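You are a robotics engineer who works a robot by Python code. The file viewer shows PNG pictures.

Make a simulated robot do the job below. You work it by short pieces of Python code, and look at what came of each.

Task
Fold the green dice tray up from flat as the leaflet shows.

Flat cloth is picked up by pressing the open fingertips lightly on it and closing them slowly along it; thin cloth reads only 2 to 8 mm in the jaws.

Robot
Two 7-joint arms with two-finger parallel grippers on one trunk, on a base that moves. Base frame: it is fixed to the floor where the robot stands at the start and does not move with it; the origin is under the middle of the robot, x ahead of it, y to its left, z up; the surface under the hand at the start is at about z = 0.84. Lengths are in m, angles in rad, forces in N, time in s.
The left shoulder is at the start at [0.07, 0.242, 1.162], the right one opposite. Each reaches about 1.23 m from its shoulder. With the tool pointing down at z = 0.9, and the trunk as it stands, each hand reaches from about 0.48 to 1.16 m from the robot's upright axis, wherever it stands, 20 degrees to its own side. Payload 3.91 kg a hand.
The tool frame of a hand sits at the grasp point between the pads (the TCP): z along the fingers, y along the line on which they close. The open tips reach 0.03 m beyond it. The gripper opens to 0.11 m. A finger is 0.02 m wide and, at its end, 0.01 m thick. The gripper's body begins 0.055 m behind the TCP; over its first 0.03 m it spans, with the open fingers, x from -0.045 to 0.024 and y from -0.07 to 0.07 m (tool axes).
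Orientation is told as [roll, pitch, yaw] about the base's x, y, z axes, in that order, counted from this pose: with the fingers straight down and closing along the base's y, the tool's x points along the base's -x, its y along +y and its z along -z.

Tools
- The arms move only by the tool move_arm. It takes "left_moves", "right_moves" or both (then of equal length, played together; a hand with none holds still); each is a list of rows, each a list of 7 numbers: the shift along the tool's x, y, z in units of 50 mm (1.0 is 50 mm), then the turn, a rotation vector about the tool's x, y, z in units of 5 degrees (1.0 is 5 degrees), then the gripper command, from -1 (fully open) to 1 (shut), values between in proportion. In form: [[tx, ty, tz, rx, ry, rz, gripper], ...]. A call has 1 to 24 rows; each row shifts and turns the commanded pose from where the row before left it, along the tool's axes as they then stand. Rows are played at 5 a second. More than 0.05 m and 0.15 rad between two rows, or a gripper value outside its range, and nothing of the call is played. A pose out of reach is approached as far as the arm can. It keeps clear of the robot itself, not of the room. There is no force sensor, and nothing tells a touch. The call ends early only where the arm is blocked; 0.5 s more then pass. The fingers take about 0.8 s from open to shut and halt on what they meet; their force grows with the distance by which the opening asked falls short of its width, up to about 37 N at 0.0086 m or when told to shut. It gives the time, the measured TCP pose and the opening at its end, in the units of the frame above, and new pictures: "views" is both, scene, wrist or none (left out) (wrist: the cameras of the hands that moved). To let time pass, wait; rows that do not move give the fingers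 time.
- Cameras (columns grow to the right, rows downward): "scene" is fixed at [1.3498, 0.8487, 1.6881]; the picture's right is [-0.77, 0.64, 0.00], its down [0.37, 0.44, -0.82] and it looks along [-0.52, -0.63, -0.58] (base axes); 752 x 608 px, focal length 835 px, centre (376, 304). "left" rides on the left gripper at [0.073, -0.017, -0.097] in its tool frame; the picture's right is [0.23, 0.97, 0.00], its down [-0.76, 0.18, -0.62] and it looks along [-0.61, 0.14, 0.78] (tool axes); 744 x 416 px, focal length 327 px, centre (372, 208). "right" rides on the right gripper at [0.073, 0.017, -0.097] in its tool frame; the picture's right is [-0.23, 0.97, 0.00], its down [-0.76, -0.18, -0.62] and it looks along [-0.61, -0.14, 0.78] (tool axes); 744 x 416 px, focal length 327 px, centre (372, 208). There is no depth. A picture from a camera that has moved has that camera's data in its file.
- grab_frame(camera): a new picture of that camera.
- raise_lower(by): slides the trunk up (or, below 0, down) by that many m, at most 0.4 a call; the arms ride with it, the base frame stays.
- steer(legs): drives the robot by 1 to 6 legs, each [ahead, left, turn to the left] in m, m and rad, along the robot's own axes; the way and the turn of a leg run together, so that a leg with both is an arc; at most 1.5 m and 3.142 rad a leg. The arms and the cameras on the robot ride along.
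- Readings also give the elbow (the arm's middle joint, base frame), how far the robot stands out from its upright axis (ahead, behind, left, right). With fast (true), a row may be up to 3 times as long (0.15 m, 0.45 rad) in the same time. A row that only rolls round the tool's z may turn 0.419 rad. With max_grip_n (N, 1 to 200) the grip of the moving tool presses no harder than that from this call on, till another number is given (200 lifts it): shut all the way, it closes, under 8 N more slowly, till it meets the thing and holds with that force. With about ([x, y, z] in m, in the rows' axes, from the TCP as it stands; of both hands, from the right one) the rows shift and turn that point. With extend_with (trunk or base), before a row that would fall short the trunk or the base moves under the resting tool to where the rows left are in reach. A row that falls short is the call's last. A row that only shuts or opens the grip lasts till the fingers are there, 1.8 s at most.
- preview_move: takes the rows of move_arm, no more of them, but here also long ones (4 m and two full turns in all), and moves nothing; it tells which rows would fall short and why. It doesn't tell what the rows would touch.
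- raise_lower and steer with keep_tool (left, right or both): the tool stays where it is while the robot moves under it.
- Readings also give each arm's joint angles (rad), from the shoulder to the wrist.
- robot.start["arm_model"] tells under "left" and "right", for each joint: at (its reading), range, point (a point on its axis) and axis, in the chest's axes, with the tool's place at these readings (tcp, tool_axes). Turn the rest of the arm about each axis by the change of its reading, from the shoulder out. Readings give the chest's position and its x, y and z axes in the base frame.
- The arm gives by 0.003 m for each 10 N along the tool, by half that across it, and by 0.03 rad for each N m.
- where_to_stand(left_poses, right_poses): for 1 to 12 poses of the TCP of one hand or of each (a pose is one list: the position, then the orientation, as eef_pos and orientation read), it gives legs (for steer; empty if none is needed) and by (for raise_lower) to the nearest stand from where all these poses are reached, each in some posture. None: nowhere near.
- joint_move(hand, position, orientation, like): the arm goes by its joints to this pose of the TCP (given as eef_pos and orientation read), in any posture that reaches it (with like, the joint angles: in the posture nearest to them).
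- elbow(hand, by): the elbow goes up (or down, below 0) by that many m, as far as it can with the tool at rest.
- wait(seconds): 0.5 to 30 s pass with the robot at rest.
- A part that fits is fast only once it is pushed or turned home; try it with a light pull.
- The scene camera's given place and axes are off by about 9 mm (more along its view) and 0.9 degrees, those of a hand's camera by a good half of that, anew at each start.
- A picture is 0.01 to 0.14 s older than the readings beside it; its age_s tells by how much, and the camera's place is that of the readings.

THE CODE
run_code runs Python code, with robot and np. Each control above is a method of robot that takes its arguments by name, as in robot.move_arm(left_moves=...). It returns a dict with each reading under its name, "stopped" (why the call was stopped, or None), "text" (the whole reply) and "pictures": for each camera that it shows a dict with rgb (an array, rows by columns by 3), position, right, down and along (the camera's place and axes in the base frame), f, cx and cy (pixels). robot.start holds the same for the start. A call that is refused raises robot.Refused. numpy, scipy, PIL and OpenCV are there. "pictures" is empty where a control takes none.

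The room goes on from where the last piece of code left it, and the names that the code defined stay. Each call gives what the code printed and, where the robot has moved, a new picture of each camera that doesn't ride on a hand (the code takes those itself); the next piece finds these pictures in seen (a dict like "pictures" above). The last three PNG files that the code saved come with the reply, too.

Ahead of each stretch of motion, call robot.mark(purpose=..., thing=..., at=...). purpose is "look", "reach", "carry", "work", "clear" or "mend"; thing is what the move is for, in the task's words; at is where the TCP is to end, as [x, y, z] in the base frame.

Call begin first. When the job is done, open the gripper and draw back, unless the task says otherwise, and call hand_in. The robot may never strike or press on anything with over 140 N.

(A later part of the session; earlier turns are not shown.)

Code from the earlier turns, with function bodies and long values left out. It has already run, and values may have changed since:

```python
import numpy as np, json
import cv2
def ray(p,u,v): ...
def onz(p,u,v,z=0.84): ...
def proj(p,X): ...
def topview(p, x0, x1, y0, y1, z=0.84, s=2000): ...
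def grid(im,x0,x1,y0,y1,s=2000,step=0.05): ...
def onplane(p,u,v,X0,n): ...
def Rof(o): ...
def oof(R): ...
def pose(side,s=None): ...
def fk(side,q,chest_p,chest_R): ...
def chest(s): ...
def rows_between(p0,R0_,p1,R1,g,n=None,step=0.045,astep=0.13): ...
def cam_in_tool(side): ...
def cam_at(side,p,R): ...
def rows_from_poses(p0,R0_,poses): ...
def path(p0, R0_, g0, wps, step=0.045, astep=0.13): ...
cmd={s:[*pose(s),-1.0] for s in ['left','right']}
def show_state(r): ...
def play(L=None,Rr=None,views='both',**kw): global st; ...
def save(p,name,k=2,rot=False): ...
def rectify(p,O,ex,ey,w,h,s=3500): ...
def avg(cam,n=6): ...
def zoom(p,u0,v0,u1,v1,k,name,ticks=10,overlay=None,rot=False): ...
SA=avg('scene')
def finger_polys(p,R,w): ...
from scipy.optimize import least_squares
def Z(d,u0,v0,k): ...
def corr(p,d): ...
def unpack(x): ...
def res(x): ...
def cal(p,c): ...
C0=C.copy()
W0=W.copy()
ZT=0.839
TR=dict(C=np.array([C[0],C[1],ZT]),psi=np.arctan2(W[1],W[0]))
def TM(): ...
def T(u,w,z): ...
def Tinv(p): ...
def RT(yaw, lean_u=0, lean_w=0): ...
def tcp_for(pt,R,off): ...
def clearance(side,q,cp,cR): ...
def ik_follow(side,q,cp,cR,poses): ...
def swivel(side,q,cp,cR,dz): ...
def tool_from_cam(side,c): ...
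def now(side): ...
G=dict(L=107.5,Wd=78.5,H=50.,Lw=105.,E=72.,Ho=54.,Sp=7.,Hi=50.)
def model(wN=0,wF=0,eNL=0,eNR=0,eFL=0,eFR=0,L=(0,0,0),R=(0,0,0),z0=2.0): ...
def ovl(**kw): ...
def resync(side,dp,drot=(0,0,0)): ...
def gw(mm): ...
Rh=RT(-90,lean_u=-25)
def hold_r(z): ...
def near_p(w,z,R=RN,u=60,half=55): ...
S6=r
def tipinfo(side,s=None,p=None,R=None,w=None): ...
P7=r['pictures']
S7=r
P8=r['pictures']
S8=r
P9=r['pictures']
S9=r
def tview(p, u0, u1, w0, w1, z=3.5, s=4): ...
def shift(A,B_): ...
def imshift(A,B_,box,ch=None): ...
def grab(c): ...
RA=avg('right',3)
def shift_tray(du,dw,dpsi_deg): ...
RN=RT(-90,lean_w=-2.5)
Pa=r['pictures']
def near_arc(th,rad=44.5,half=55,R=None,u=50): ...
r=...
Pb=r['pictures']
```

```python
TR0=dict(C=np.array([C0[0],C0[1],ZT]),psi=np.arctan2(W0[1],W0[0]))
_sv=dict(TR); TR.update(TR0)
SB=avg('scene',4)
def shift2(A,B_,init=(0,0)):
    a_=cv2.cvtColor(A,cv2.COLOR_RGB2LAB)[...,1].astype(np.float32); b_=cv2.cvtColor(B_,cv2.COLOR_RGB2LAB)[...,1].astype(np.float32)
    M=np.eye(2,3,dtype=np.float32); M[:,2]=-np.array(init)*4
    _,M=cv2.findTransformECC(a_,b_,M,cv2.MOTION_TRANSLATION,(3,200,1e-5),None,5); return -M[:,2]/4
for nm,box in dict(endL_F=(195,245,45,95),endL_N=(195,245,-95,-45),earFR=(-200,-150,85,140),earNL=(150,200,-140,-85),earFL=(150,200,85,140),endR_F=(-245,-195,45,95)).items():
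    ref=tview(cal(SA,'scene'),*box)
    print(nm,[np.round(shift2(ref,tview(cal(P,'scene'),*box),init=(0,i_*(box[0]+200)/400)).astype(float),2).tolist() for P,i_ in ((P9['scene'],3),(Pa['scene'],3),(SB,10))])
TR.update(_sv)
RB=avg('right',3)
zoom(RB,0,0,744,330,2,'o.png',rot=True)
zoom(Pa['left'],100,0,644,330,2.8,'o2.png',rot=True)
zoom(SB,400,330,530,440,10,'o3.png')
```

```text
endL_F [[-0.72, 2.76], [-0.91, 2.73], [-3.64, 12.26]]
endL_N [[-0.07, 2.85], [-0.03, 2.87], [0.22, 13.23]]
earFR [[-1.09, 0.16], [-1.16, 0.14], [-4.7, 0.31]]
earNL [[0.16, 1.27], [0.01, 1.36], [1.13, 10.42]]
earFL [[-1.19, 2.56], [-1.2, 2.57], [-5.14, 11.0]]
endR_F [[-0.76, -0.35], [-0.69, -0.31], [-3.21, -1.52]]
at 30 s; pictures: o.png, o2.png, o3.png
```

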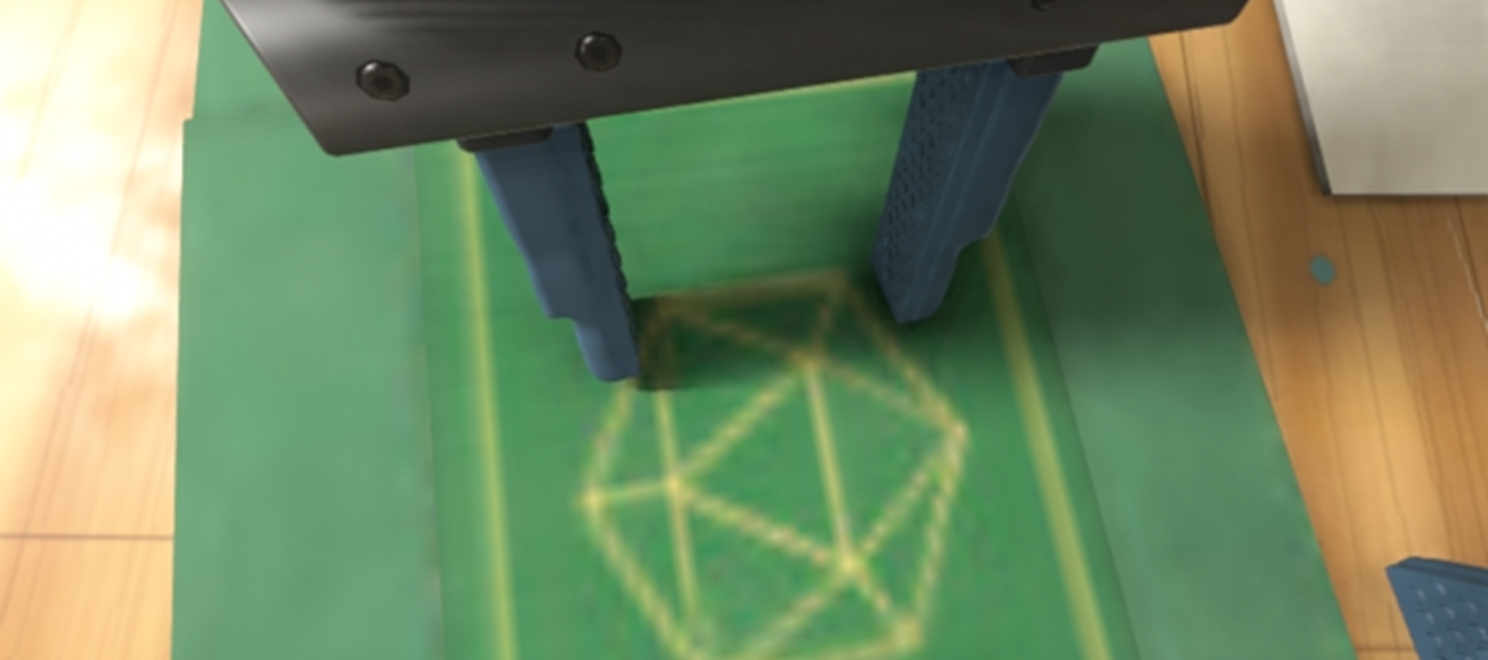

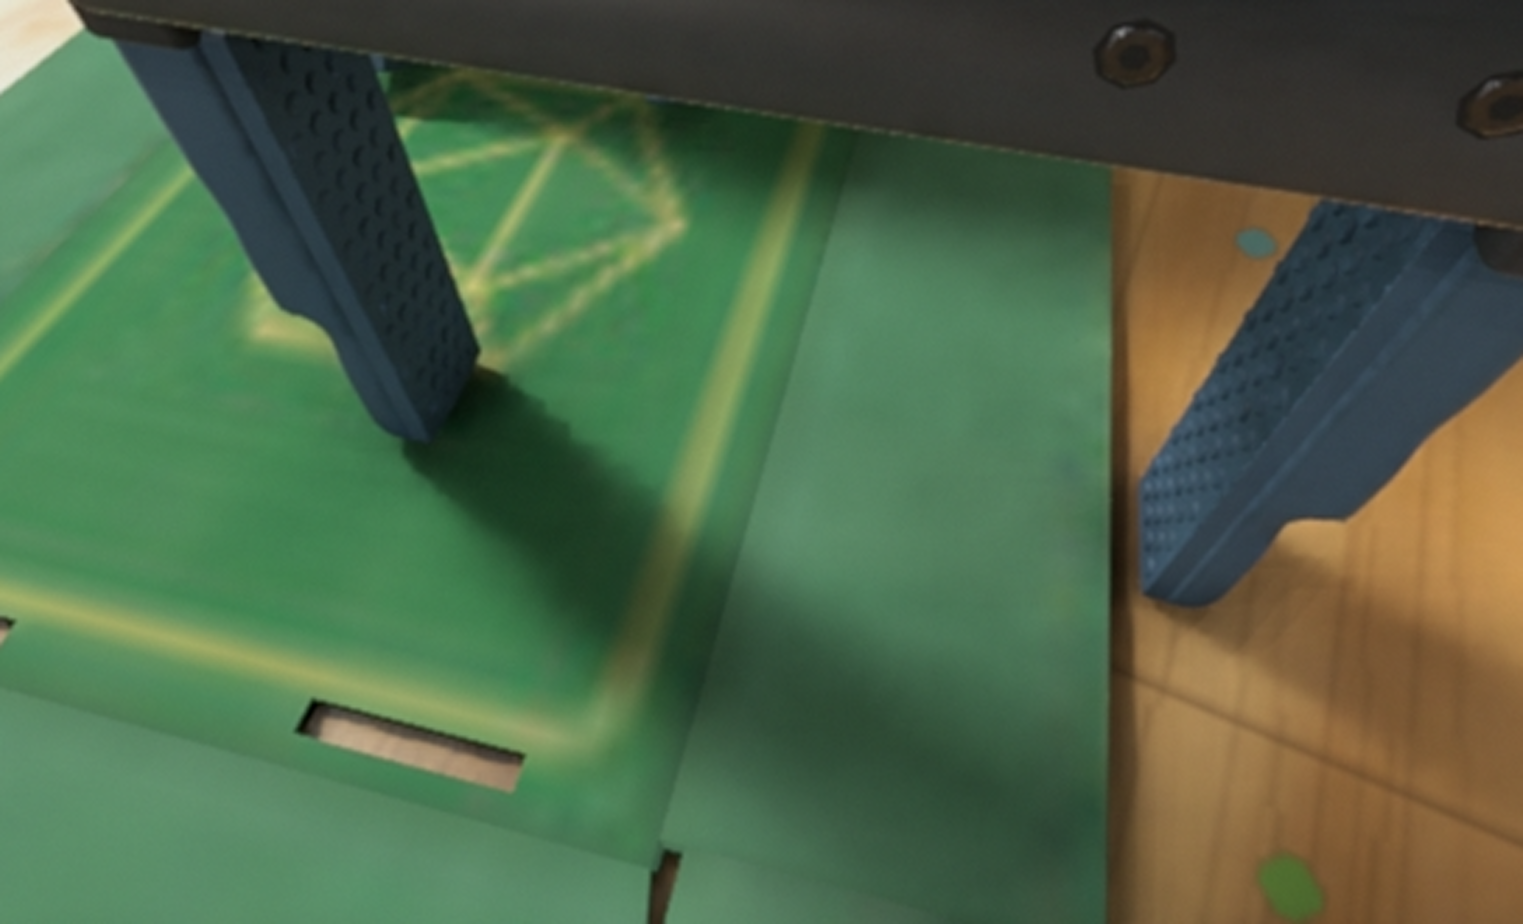

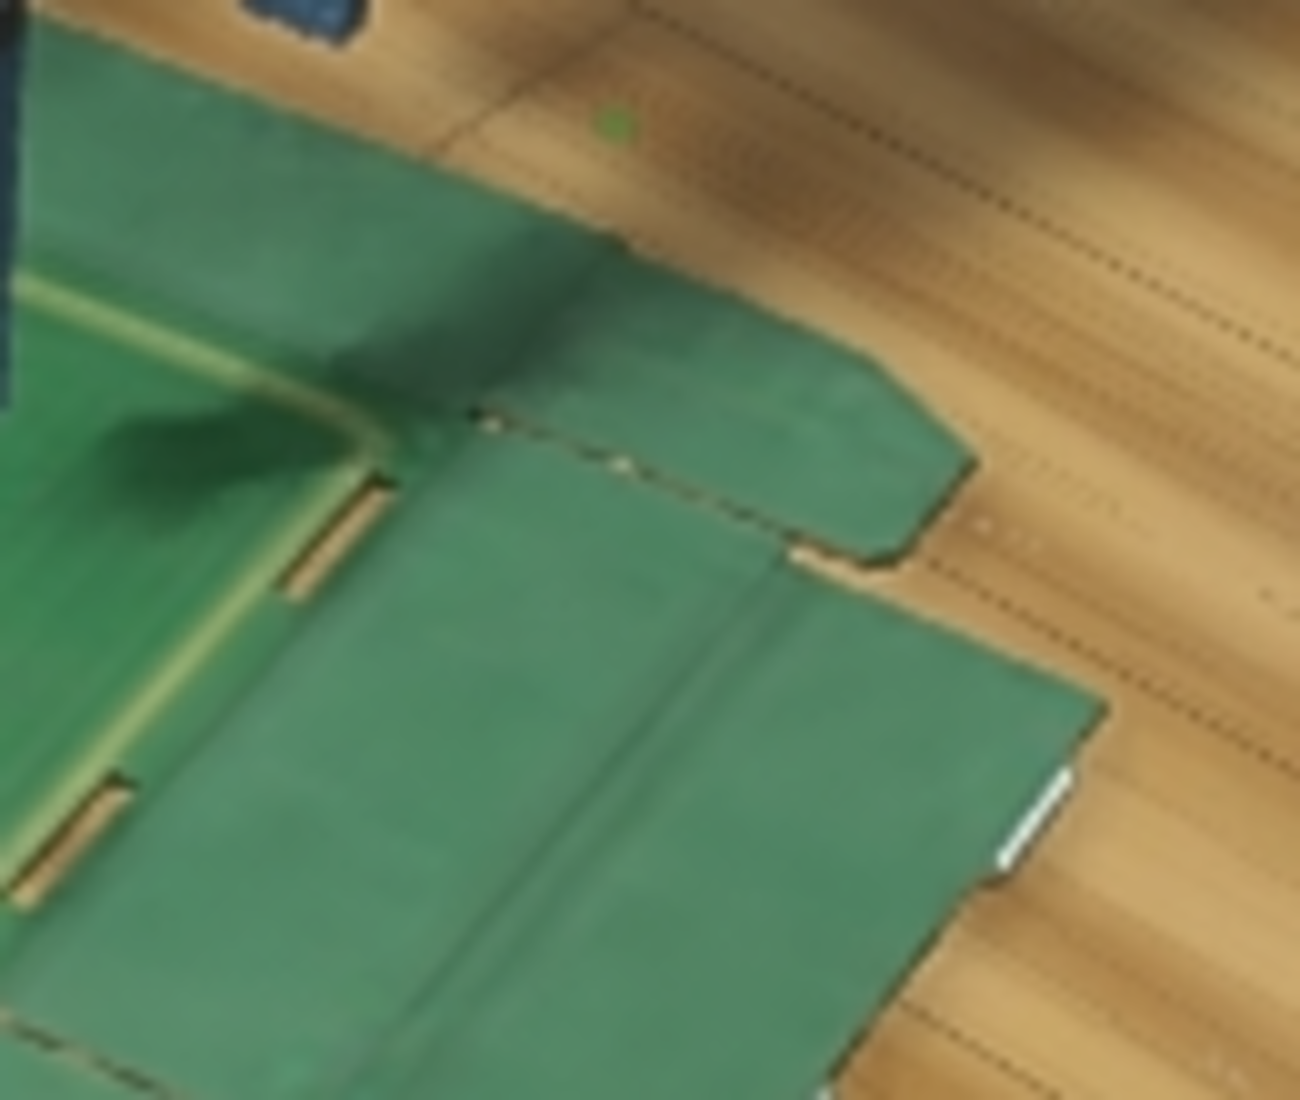

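```python
TR.update(dict(C=TR0['C'].copy(),psi=TR0['psi'])); shift_tray(-1.5,5.6,-1.8); ZT=0.8403; TR['C'][2]=ZT
G.update(H=51.5)
def ovl(**kw):
    kw.setdefault('z0',3.0); return [(v,(255,0,0)) for v in model(**kw).values()]
def padpose(u,w,z,al,sw=-1,half=55,yaw=-90):
    R=RT(yaw,lean_w=sw*al); return (tcp_for(T(u,w,z),R,[0,sw*half,30]),R,gw(2*half))
robot.mark(purpose='mend',thing='near long wall of the dice tray',at=padpose(55,-135,1,8)[0].tolist())
hp=cmd['right'][0].copy()
r=play(L=[padpose(52,-126,22,5),padpose(55,-134,12,8),padpose(55,-135,4,8),padpose(55,-134,0.3,8)],Rr=[(hp-[0,0,0.002],Rh,gw(60)),(hp-[0,0,0.004],Rh,gw(60))]); Pc=r['pictures']
tipinfo('left');tipinfo('right')
zoom(cal(Pc['left'],'left'),100,0,644,330,2.8,'o.png',overlay=ovl(wN=3),rot=True)
zoom(cal(Pc['right'],'right'),0,0,744,330,2,'o2.png',overlay=ovl(wN=3),rot=True)
```

```text
left pos [0.6284 0.099  0.8795] ori [ 0.142 -0.006 -1.249] w 0.1103 err mm [-0.2 -0.8  1.5] rot err [-0.005 -0.004 -0.002] elbow [0.4533, 0.541, 1.2299] q [1.023, 0.66, -1.695, 1.881, 0.845, -1.3, 0.126]
right pos [0.7391 0.028  0.8738] ori [ 0.003  0.444 -1.213] w 0.0598 err mm [ 2.4 -0.2 11.4] rot err [0.008 0.    0.001] elbow [0.5666, -0.4201, 1.3275] q [1.33, 0.393, -2.04, 1.456, -1.309, 0.712, -1.059]
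t 31.1 stopped None chest [0.012, 0.0008, 1.4669]
left f-1: pad [  54.2 -134.6    1.7] lowest 0.2  f1: pad [ 54.  -25.4  17.3] lowest 17.2
right f-1: pad [-36.3 -32.1   6.3] lowest 2.0  f1: pad [-34.4  27.7   6.5] lowest 2.2
at 31 s; pictures: scene, o.png, o2.png
```

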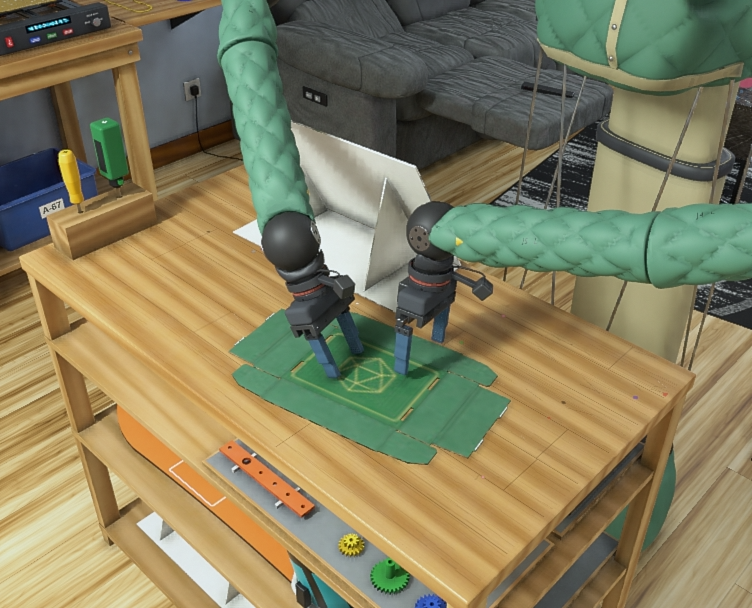

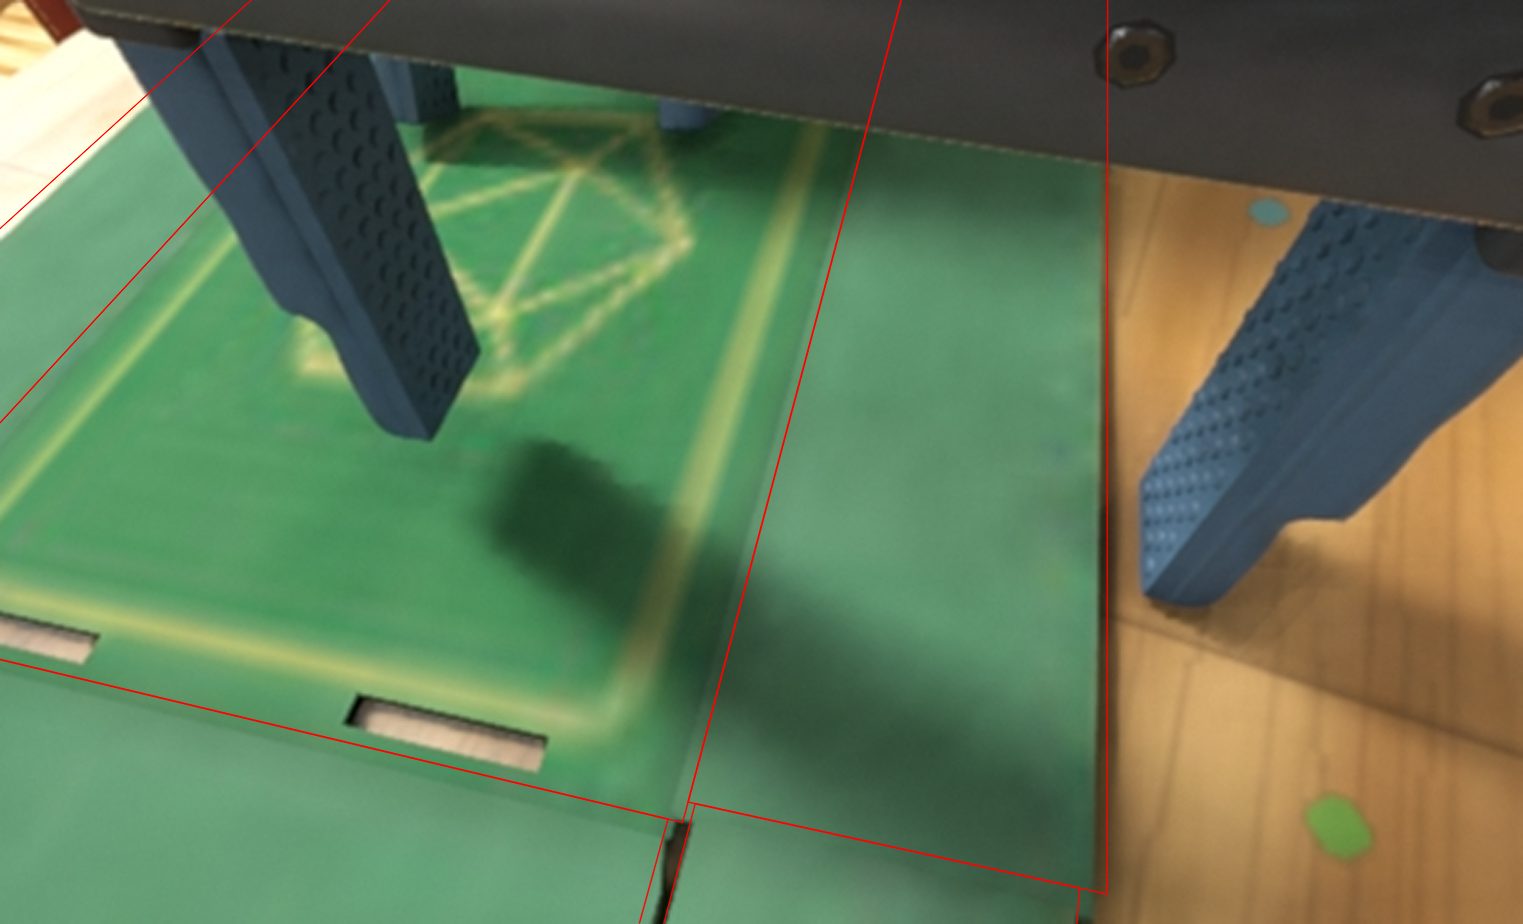

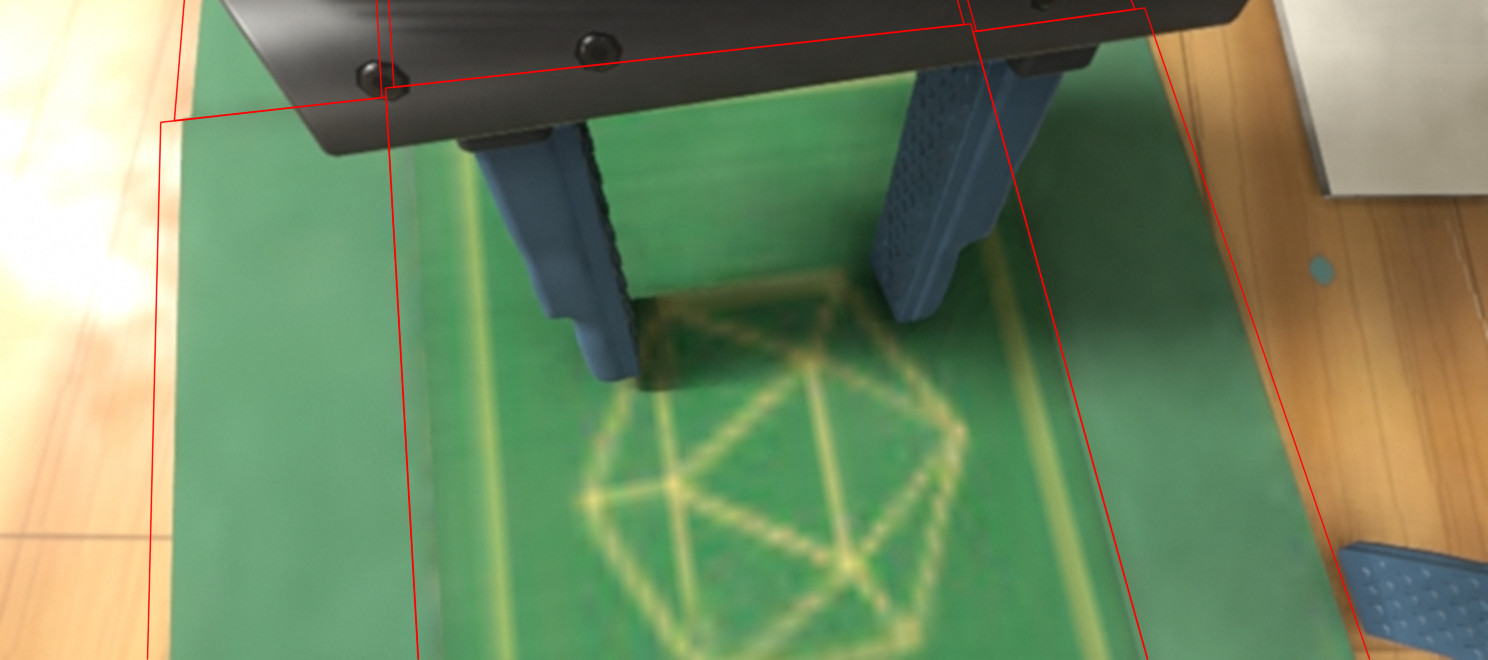

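```python
robot.mark(purpose='work',thing='near long wall of the dice tray',at=padpose(55,-123.5,10,8)[0].tolist())
r=play(L=[padpose(55,-129,1.0,8),padpose(55,-125,1.0,8),padpose(55,-124.5,1.5,8),padpose(55,-124.2,5,8),padpose(55,-123.3,10,8)]); Pd=r['pictures']
tipinfo('left');tipinfo('right')
zoom(cal(Pd['left'],'left'),100,0,644,330,2.8,'o.png',overlay=ovl(wN=12),rot=True)
zoom(grab('right'),0,0,744,330,2,'o2.png',rot=True)
zoom(cal(Pd['scene'],'scene'),220,260,530,475,4,'o3.png')
```

```text
left pos [0.6394 0.1022 0.8879] ori [ 0.142 -0.006 -1.251] w 0.1103 err mm [ 0.6 -1.   0.2] rot err [-0.005 -0.004 -0.004] elbow [0.4527, 0.5482, 1.235] q [1.035, 0.665, -1.684, 1.876, 0.862, -1.304, 0.108]
right pos [0.739  0.0272 0.8744] ori [ 0.002  0.444 -1.218] w 0.0601 err mm [ 2.3 -1.  12. ] rot err [ 0.008  0.001 -0.003] elbow [0.564, -0.4191, 1.3324] q [1.332, 0.393, -2.04, 1.456, -1.311, 0.71, -1.054]
t 32.4 stopped None chest [0.0125, 0.001, 1.4668]
left f-1: pad [  53.8 -123.1   10.1] lowest 8.6  f1: pad [ 53.4 -13.9  25.7] lowest 25.6
right f-1: pad [-36.9 -32.6   7. ] lowest 2.6  f1: pad [-35.3  27.5   7.1] lowest 2.8
at 32 s; pictures: scene, o.png, o2.png, o3.png
```

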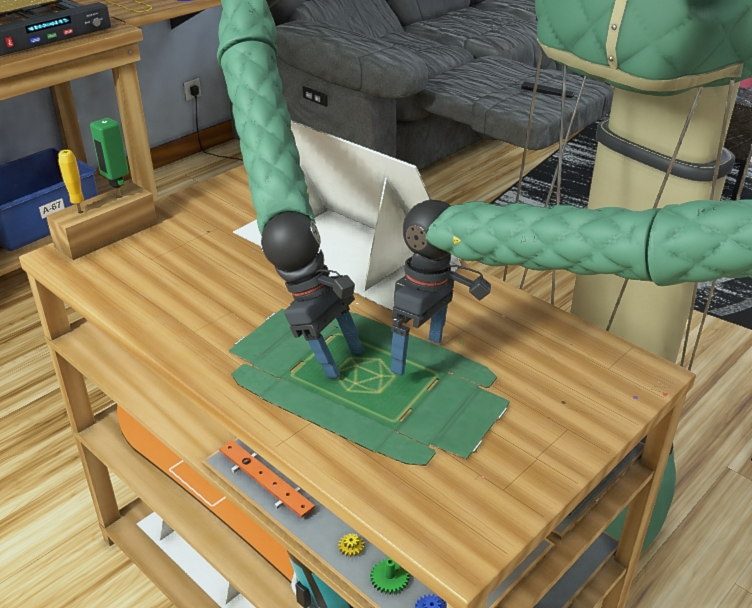

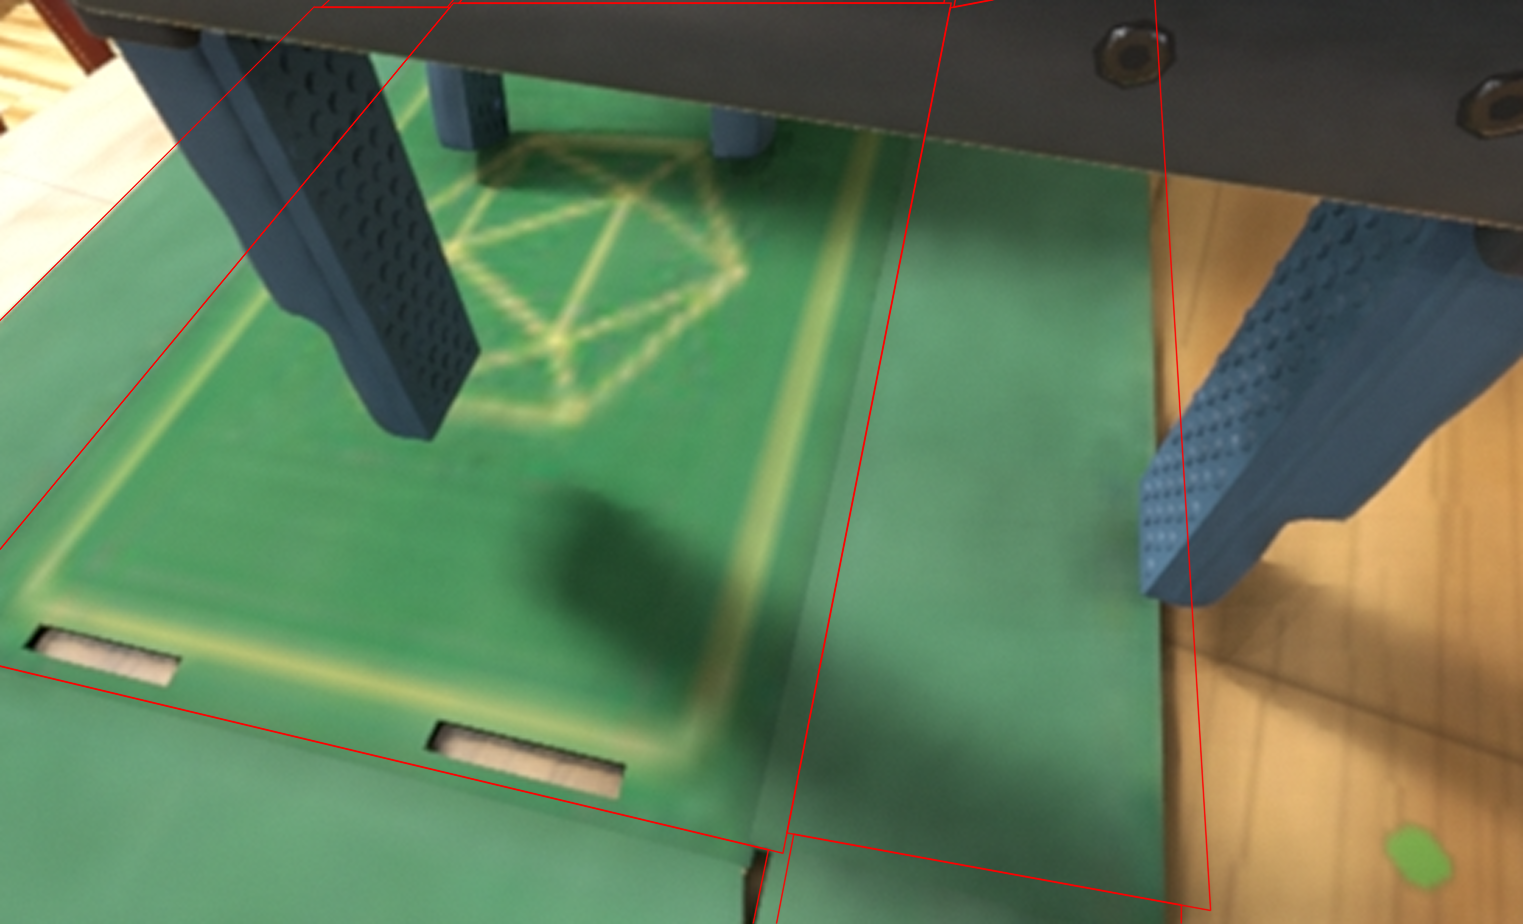

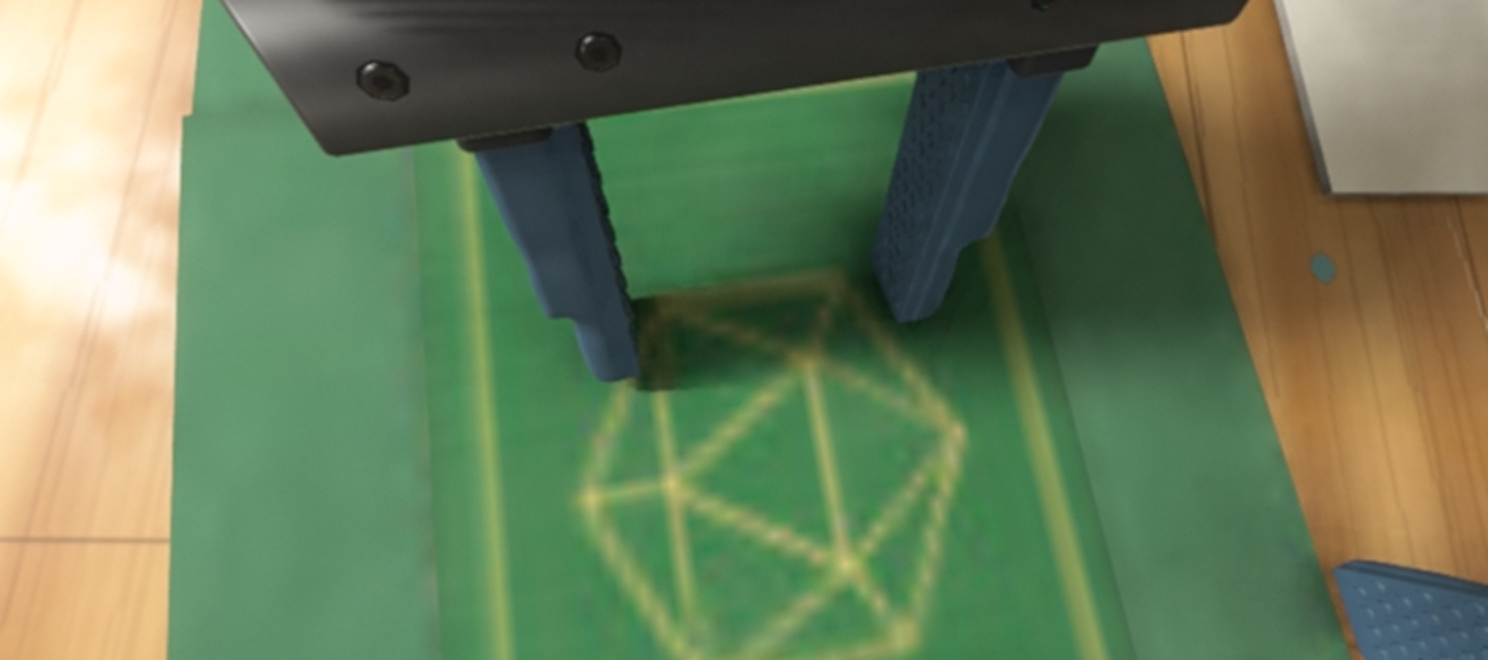

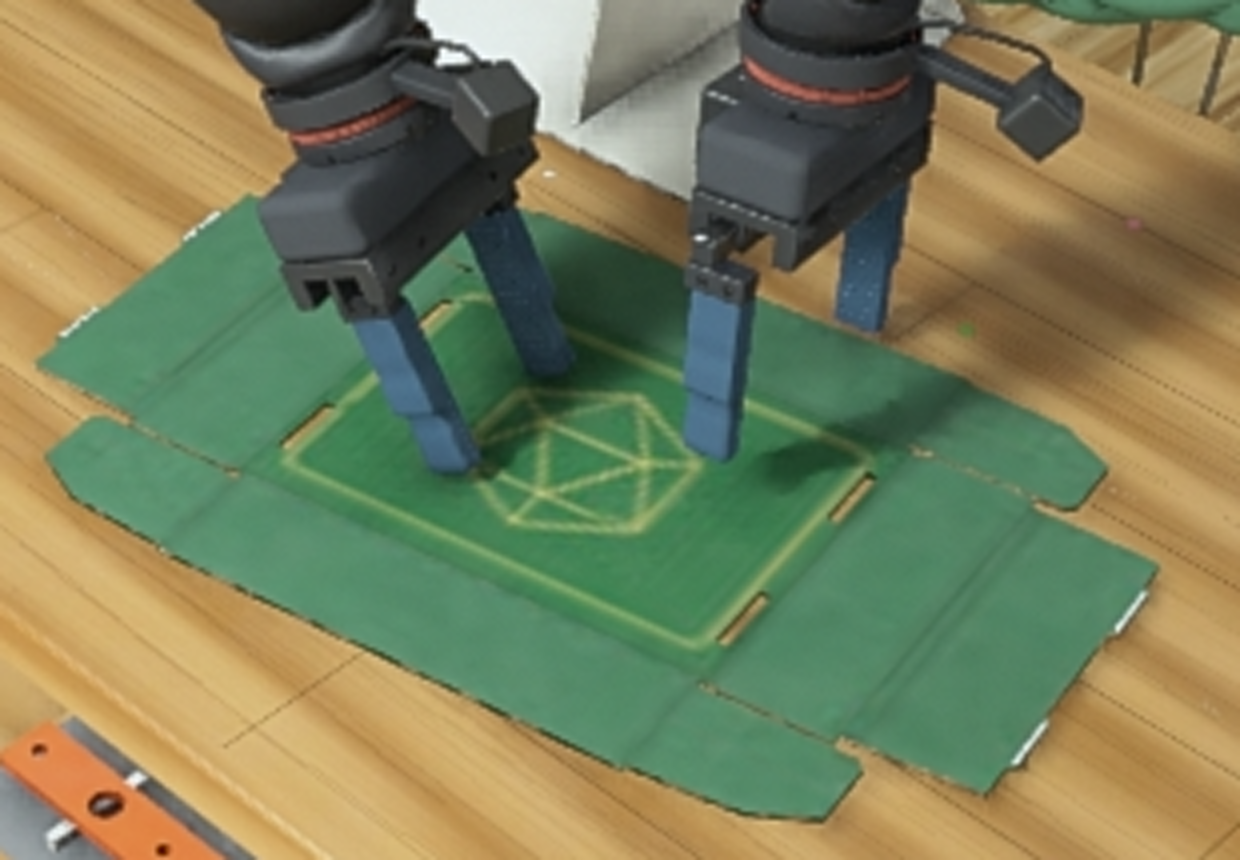

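```python
from scipy.ndimage import map_coordinates, gaussian_filter
def feat(rgb):
    f=rgb.astype(np.float32)+5
    return gaussian_filter(np.log(f[...,0]/f[...,1]),0.7)
def Tpts(P,tr=None):
    tr=tr or TR; ps=tr['psi']; M=np.array([[-np.sin(ps),np.cos(ps),0],[np.cos(ps),np.sin(ps),0],[0,0,1]])
    return tr['C']+np.asarray(P)@M/1000
TR0['C'][2]=ZT
ug,wg=np.meshgrid(np.arange(-104,104.1,1.5),np.arange(-74,74.1,1.5)); BP=np.stack([ug.ravel(),wg.ravel(),np.full(ug.size,2.0)],-1)
def samp(F,p,X):
    uv=proj(p,X)-0.5; return map_coordinates(F,[uv[:,1],uv[:,0]],order=1,mode='nearest')
REF=samp(feat(SA['rgb']),cal(SA,'scene'),Tpts(BP,TR0))
def track(p,cam='scene',init=None,sel=None,search=0):
    init=init or TR; q=cal(p,cam); F=feat(p['rgb']); f=p['rgb'].astype(np.float32)
    bad=gaussian_filter(((f[...,2]>0.92*f[...,1])|(f.max(-1)<35)).astype(np.float32),1.5)
    I=np.ones(len(BP),bool) if sel is None else sel(BP)
    mk=lambda x:dict(C=init['C']+[x[0]/1000,x[1]/1000,0],psi=init['psi']+np.radians(x[2]))
    def rs(x,m):
        d=samp(F,q,Tpts(BP[m],mk(x)))-REF[m]; return d-np.median(d)
    x=np.zeros(3)
    if search:
        best=None
        for dx in np.arange(-search,search+1,3):
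            for dy in np.arange(-search,search+1,3):
                for da in np.arange(-search/3,search/3+0.1,1.5):
                    xx=np.array([dx,dy,da],float); v=samp(F,q,Tpts(BP[I][::3],mk(xx))); ok=samp(bad,q,Tpts(BP[I][::3],mk(xx)))<0.05
                    c=np.corrcoef(v[ok],REF[I][::3][ok])[0,1]
                    if best is None or c>best[0]: best=(c,xx)
        x=best[1]
    for it in range(2):
        m=I&(samp(bad,q,Tpts(BP,mk(x)))<0.05)
        x=least_squares(rs,x,args=(m,),loss='soft_l1',f_scale=0.05,diff_step=None,jac='3-point',x_scale=[1,1,0.5]).x
    t=mk(x); cc=np.corrcoef(samp(F,q,Tpts(BP[m],t)),REF[m])[0,1]
    d=Tinv(t['C']); print('track: du,dw %.2f %.2f dpsi %.2f corr %.2f n %d'%(d[0],d[1],np.degrees(t['psi']-TR['psi']),cc,m.sum()))
    return t
t=track(Pc['scene']); t=track(Pd['scene']); t=track(avg('scene',3))
print(t,np.degrees(t['psi']))
# table edges
Sc=cal(SA,'scene')
TE={n:onz(Sc,u/2,v/2,ZT) for n,(u,v) in dict(FL=(935,1210),NL=(1390,748),FR=(40,513),NR=(505,322)).items()}
print(TE,{n:Tinv(v) for n,v in TE.items()})
```

```text
track: du,dw -0.02 0.15 dpsi -0.15 corr 1.00 n 10953
track: du,dw -0.30 1.29 dpsi -0.65 corr 1.00 n 10949
track: du,dw -0.29 1.30 dpsi -0.66 corr 1.00 n 10951
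{'C': array([0.7268, 0.0745, 0.8403]), 'psi': np.float64(0.31240318313601406)} 17.89938390014614
{'FL': array([0.8908, 0.4726, 0.8403]), 'NL': array([0.322 , 0.4025, 0.8403]), 'FR': array([ 1.0179, -0.6159,  0.8403]), 'NR': array([ 0.4523, -0.6814,  0.8403])} {'FL': array([324.9156, 283.4429,   0.    ]), 'NL': array([ 439.5036, -278.0627,    0.    ]), 'FR': array([-747.3813,   57.4337,    0.    ]), 'NR': array([-629.4813, -499.5695,    0.    ])}
at 32 s; pictures: none, as the robot has not moved
```

```python
TR.update(t)
robot.mark(purpose='mend',thing='near long wall of the dice tray',at=padpose(45,-124.5,-1,2.3)[0].tolist())
hp=cmd['right'][0].copy()
r=play(L=[padpose(52,-130,9,6),padpose(47,-133,4,3),padpose(45,-133,0,2.3),padpose(45,-129,-1,2.3),padpose(45,-124.5,-1,2.3)],Rr=[(hp-[0,0,0.002],Rh,gw(60)),(hp-[0,0,0.004],Rh,gw(60))]); Pe=r['pictures']
tipinfo('left');tipinfo('right')
t=track(Pe['scene'])
import time
A1=grab('left'); time.sleep(1.0); A2=grab('left')
print('creep table',imshift(A1['rgb'],A2['rgb'],(130,10,225,80),0),'tray',imshift(A1['rgb'],A2['rgb'],(400,30,600,100),2))
t=track(grab('scene'))
zoom(cal(A2,'left'),100,0,644,330,2.8,'o.png',overlay=ovl(wN=1.5,z0=2),rot=True)
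zoom(A2,180,60,330,200,7,'o2.png',rot=True)
zoom(grab('right'),0,0,150,120,8,'o3.png',rot=True)
```

```text
left pos [0.6434 0.0933 0.8713] ori [ 0.024 -0.005 -1.263] w 0.1104 err mm [-2.3 -2.3 -0.2] rot err [-0.01   0.014 -0.005] elbow [0.4578, 0.5315, 1.226] q [1.021, 0.635, -1.663, 1.798, 0.997, -1.278, 0.01]
right pos [0.7393 0.0273 0.8743] ori [ 0.     0.443 -1.221] w 0.0601 err mm [ 2.6 -0.9 15.9] rot err [ 0.006  0.002 -0.006] elbow [0.5643, -0.414, 1.3287] q [1.326, 0.389, -2.037, 1.445, -1.304, 0.714, -1.061]
t 33.9 stopped None chest [0.0092, -0.0013, 1.4667]
left f-1: pad [  43.6 -128.1   -0.3] lowest -0.6  f1: pad [ 43.2 -17.7   2.3] lowest 2.3
right f-1: pad [-37.  -33.1   6.9] lowest 2.6  f1: pad [-34.8  26.9   6.9] lowest 2.6
track: du,dw -0.01 0.33 dpsi -0.09 corr 1.00 n 10572
creep table [ 0.   -0.02] tray [0.01 0.03]
track: du,dw -0.02 0.33 dpsi -0.09 corr 1.00 n 10583
at 34 s; pictures: scene, o.png, o2.png, o3.png
```

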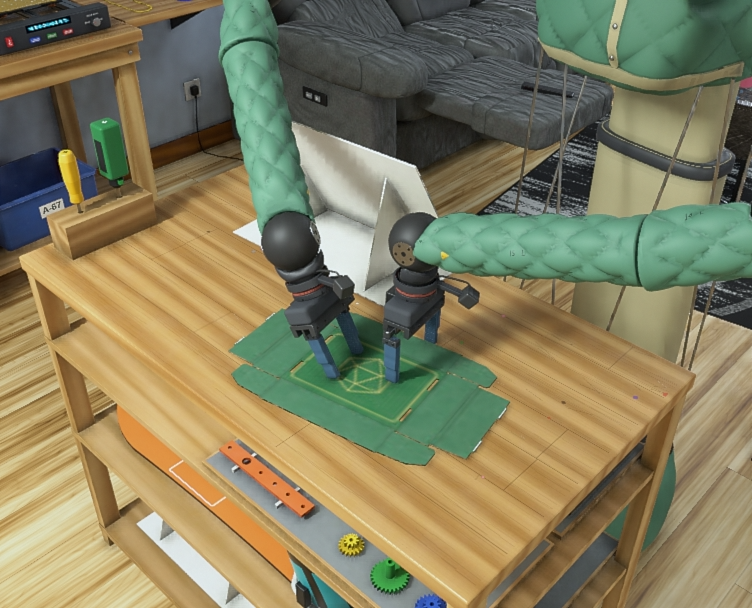

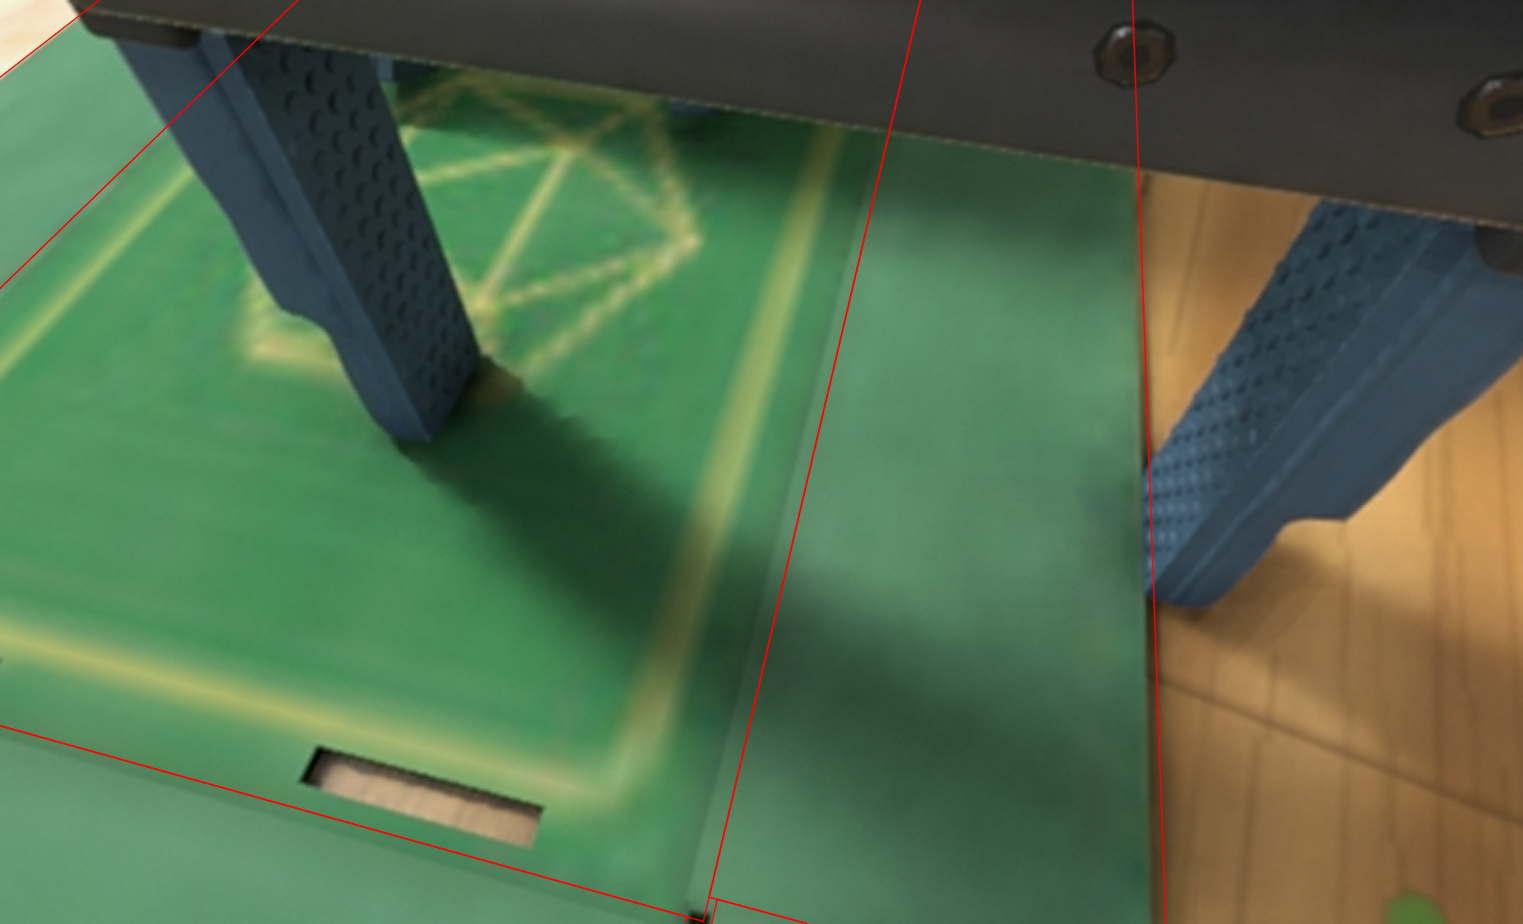

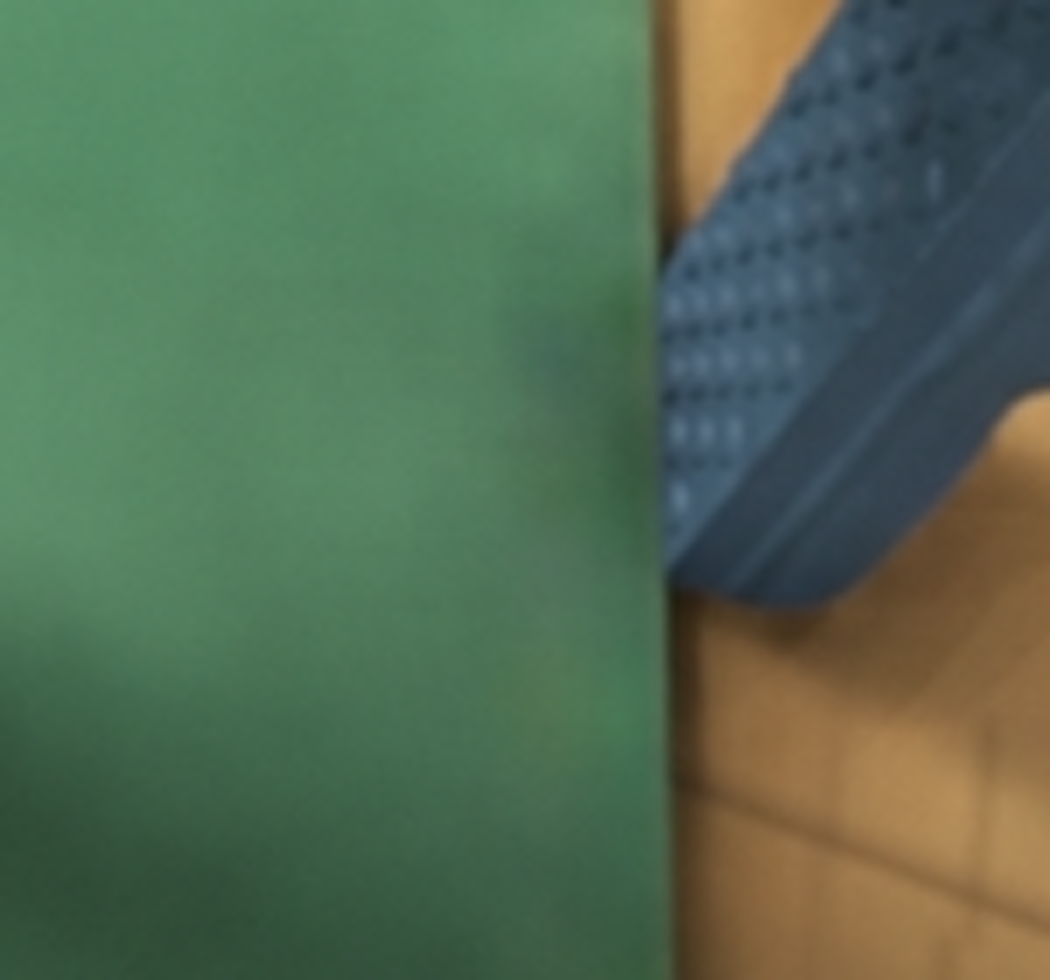

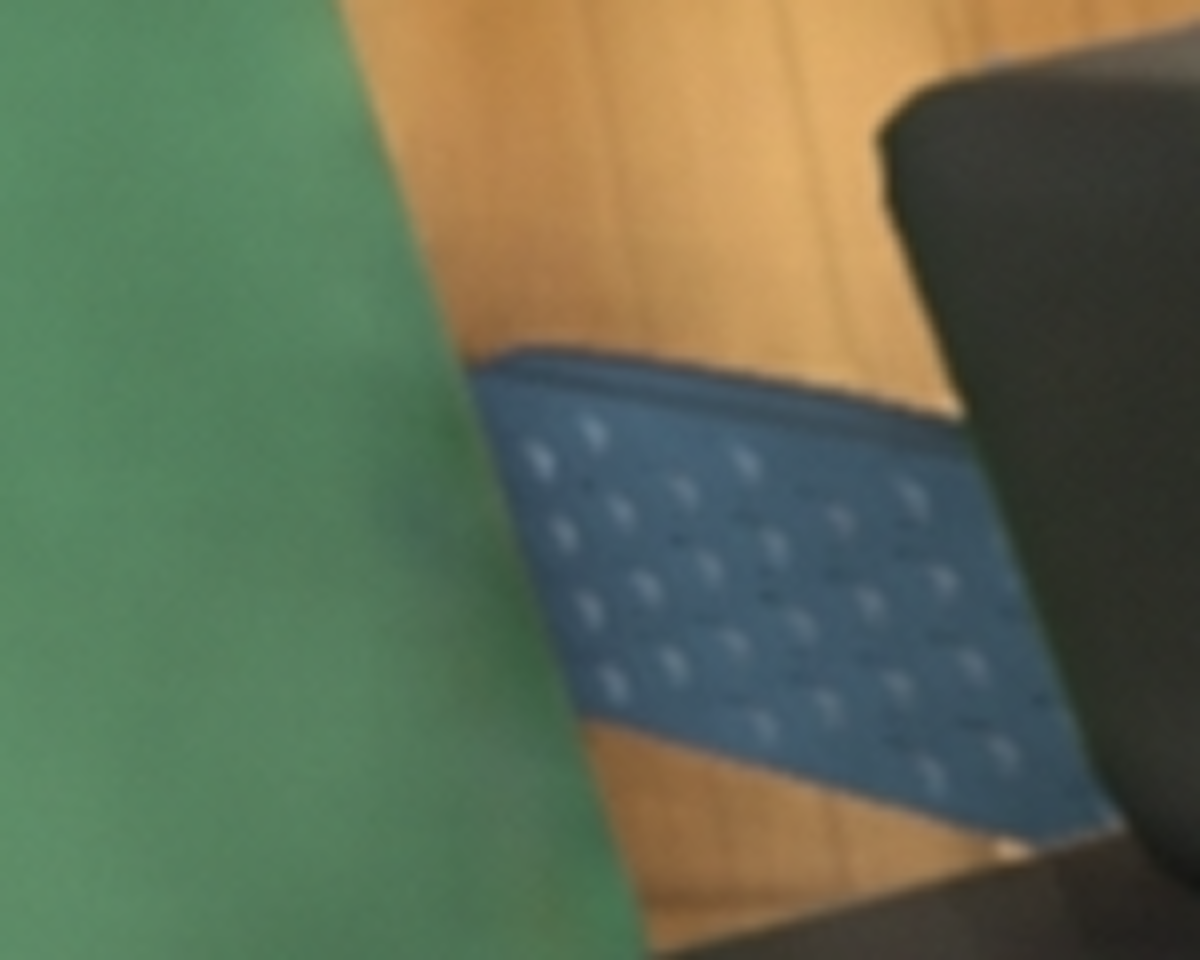

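```python
robot.mark(purpose='work',thing='near long wall of the dice tray',at=padpose(45,-124,7,2.3)[0].tolist())
r=play(L=[padpose(45,-124.4,3,2.3),padpose(45,-124,7,2.3)]); Pf=r['pictures']
tipinfo('left');tipinfo('right')
t=track(Pf['scene'])
A2=grab('left')
zoom(cal(A2,'left'),100,0,644,330,2.8,'o.png',overlay=ovl(wN=8,z0=2),rot=True)
zoom(A2,180,60,330,200,7,'o2.png',rot=True)
zoom(grab('right'),0,0,150,120,8,'o3.png',rot=True)
```

```text
left pos [0.6431 0.0942 0.8774] ori [ 0.032 -0.006 -1.261] w 0.1103 err mm [-3.1 -1.5 -2.1] rot err [-0.008  0.006 -0.003] elbow [0.4578, 0.5364, 1.23] q [1.026, 0.641, -1.662, 1.81, 0.991, -1.286, 0.017]
right pos [0.7403 0.0278 0.8743] ori [ 0.     0.445 -1.223] w 0.0601 err mm [ 3.6 -0.4 15.9] rot err [ 0.008  0.003 -0.008] elbow [0.5638, -0.4181, 1.3253] q [1.326, 0.391, -2.037, 1.447, -1.306, 0.712, -1.056]
t 34.6 stopped None chest [0.0107, 0.0013, 1.4668]
left f-1: pad [  44.5 -127.8    5.4] lowest 5.0  f1: pad [ 44.2 -17.5   8.9] lowest 8.8
right f-1: pad [-36.7 -32.    6.9] lowest 2.6  f1: pad [-34.6  28.    6.9] lowest 2.6
track: du,dw -0.13 1.35 dpsi -0.42 corr 1.00 n 10641
at 35 s; pictures: scene, o.png, o2.png, o3.png
```

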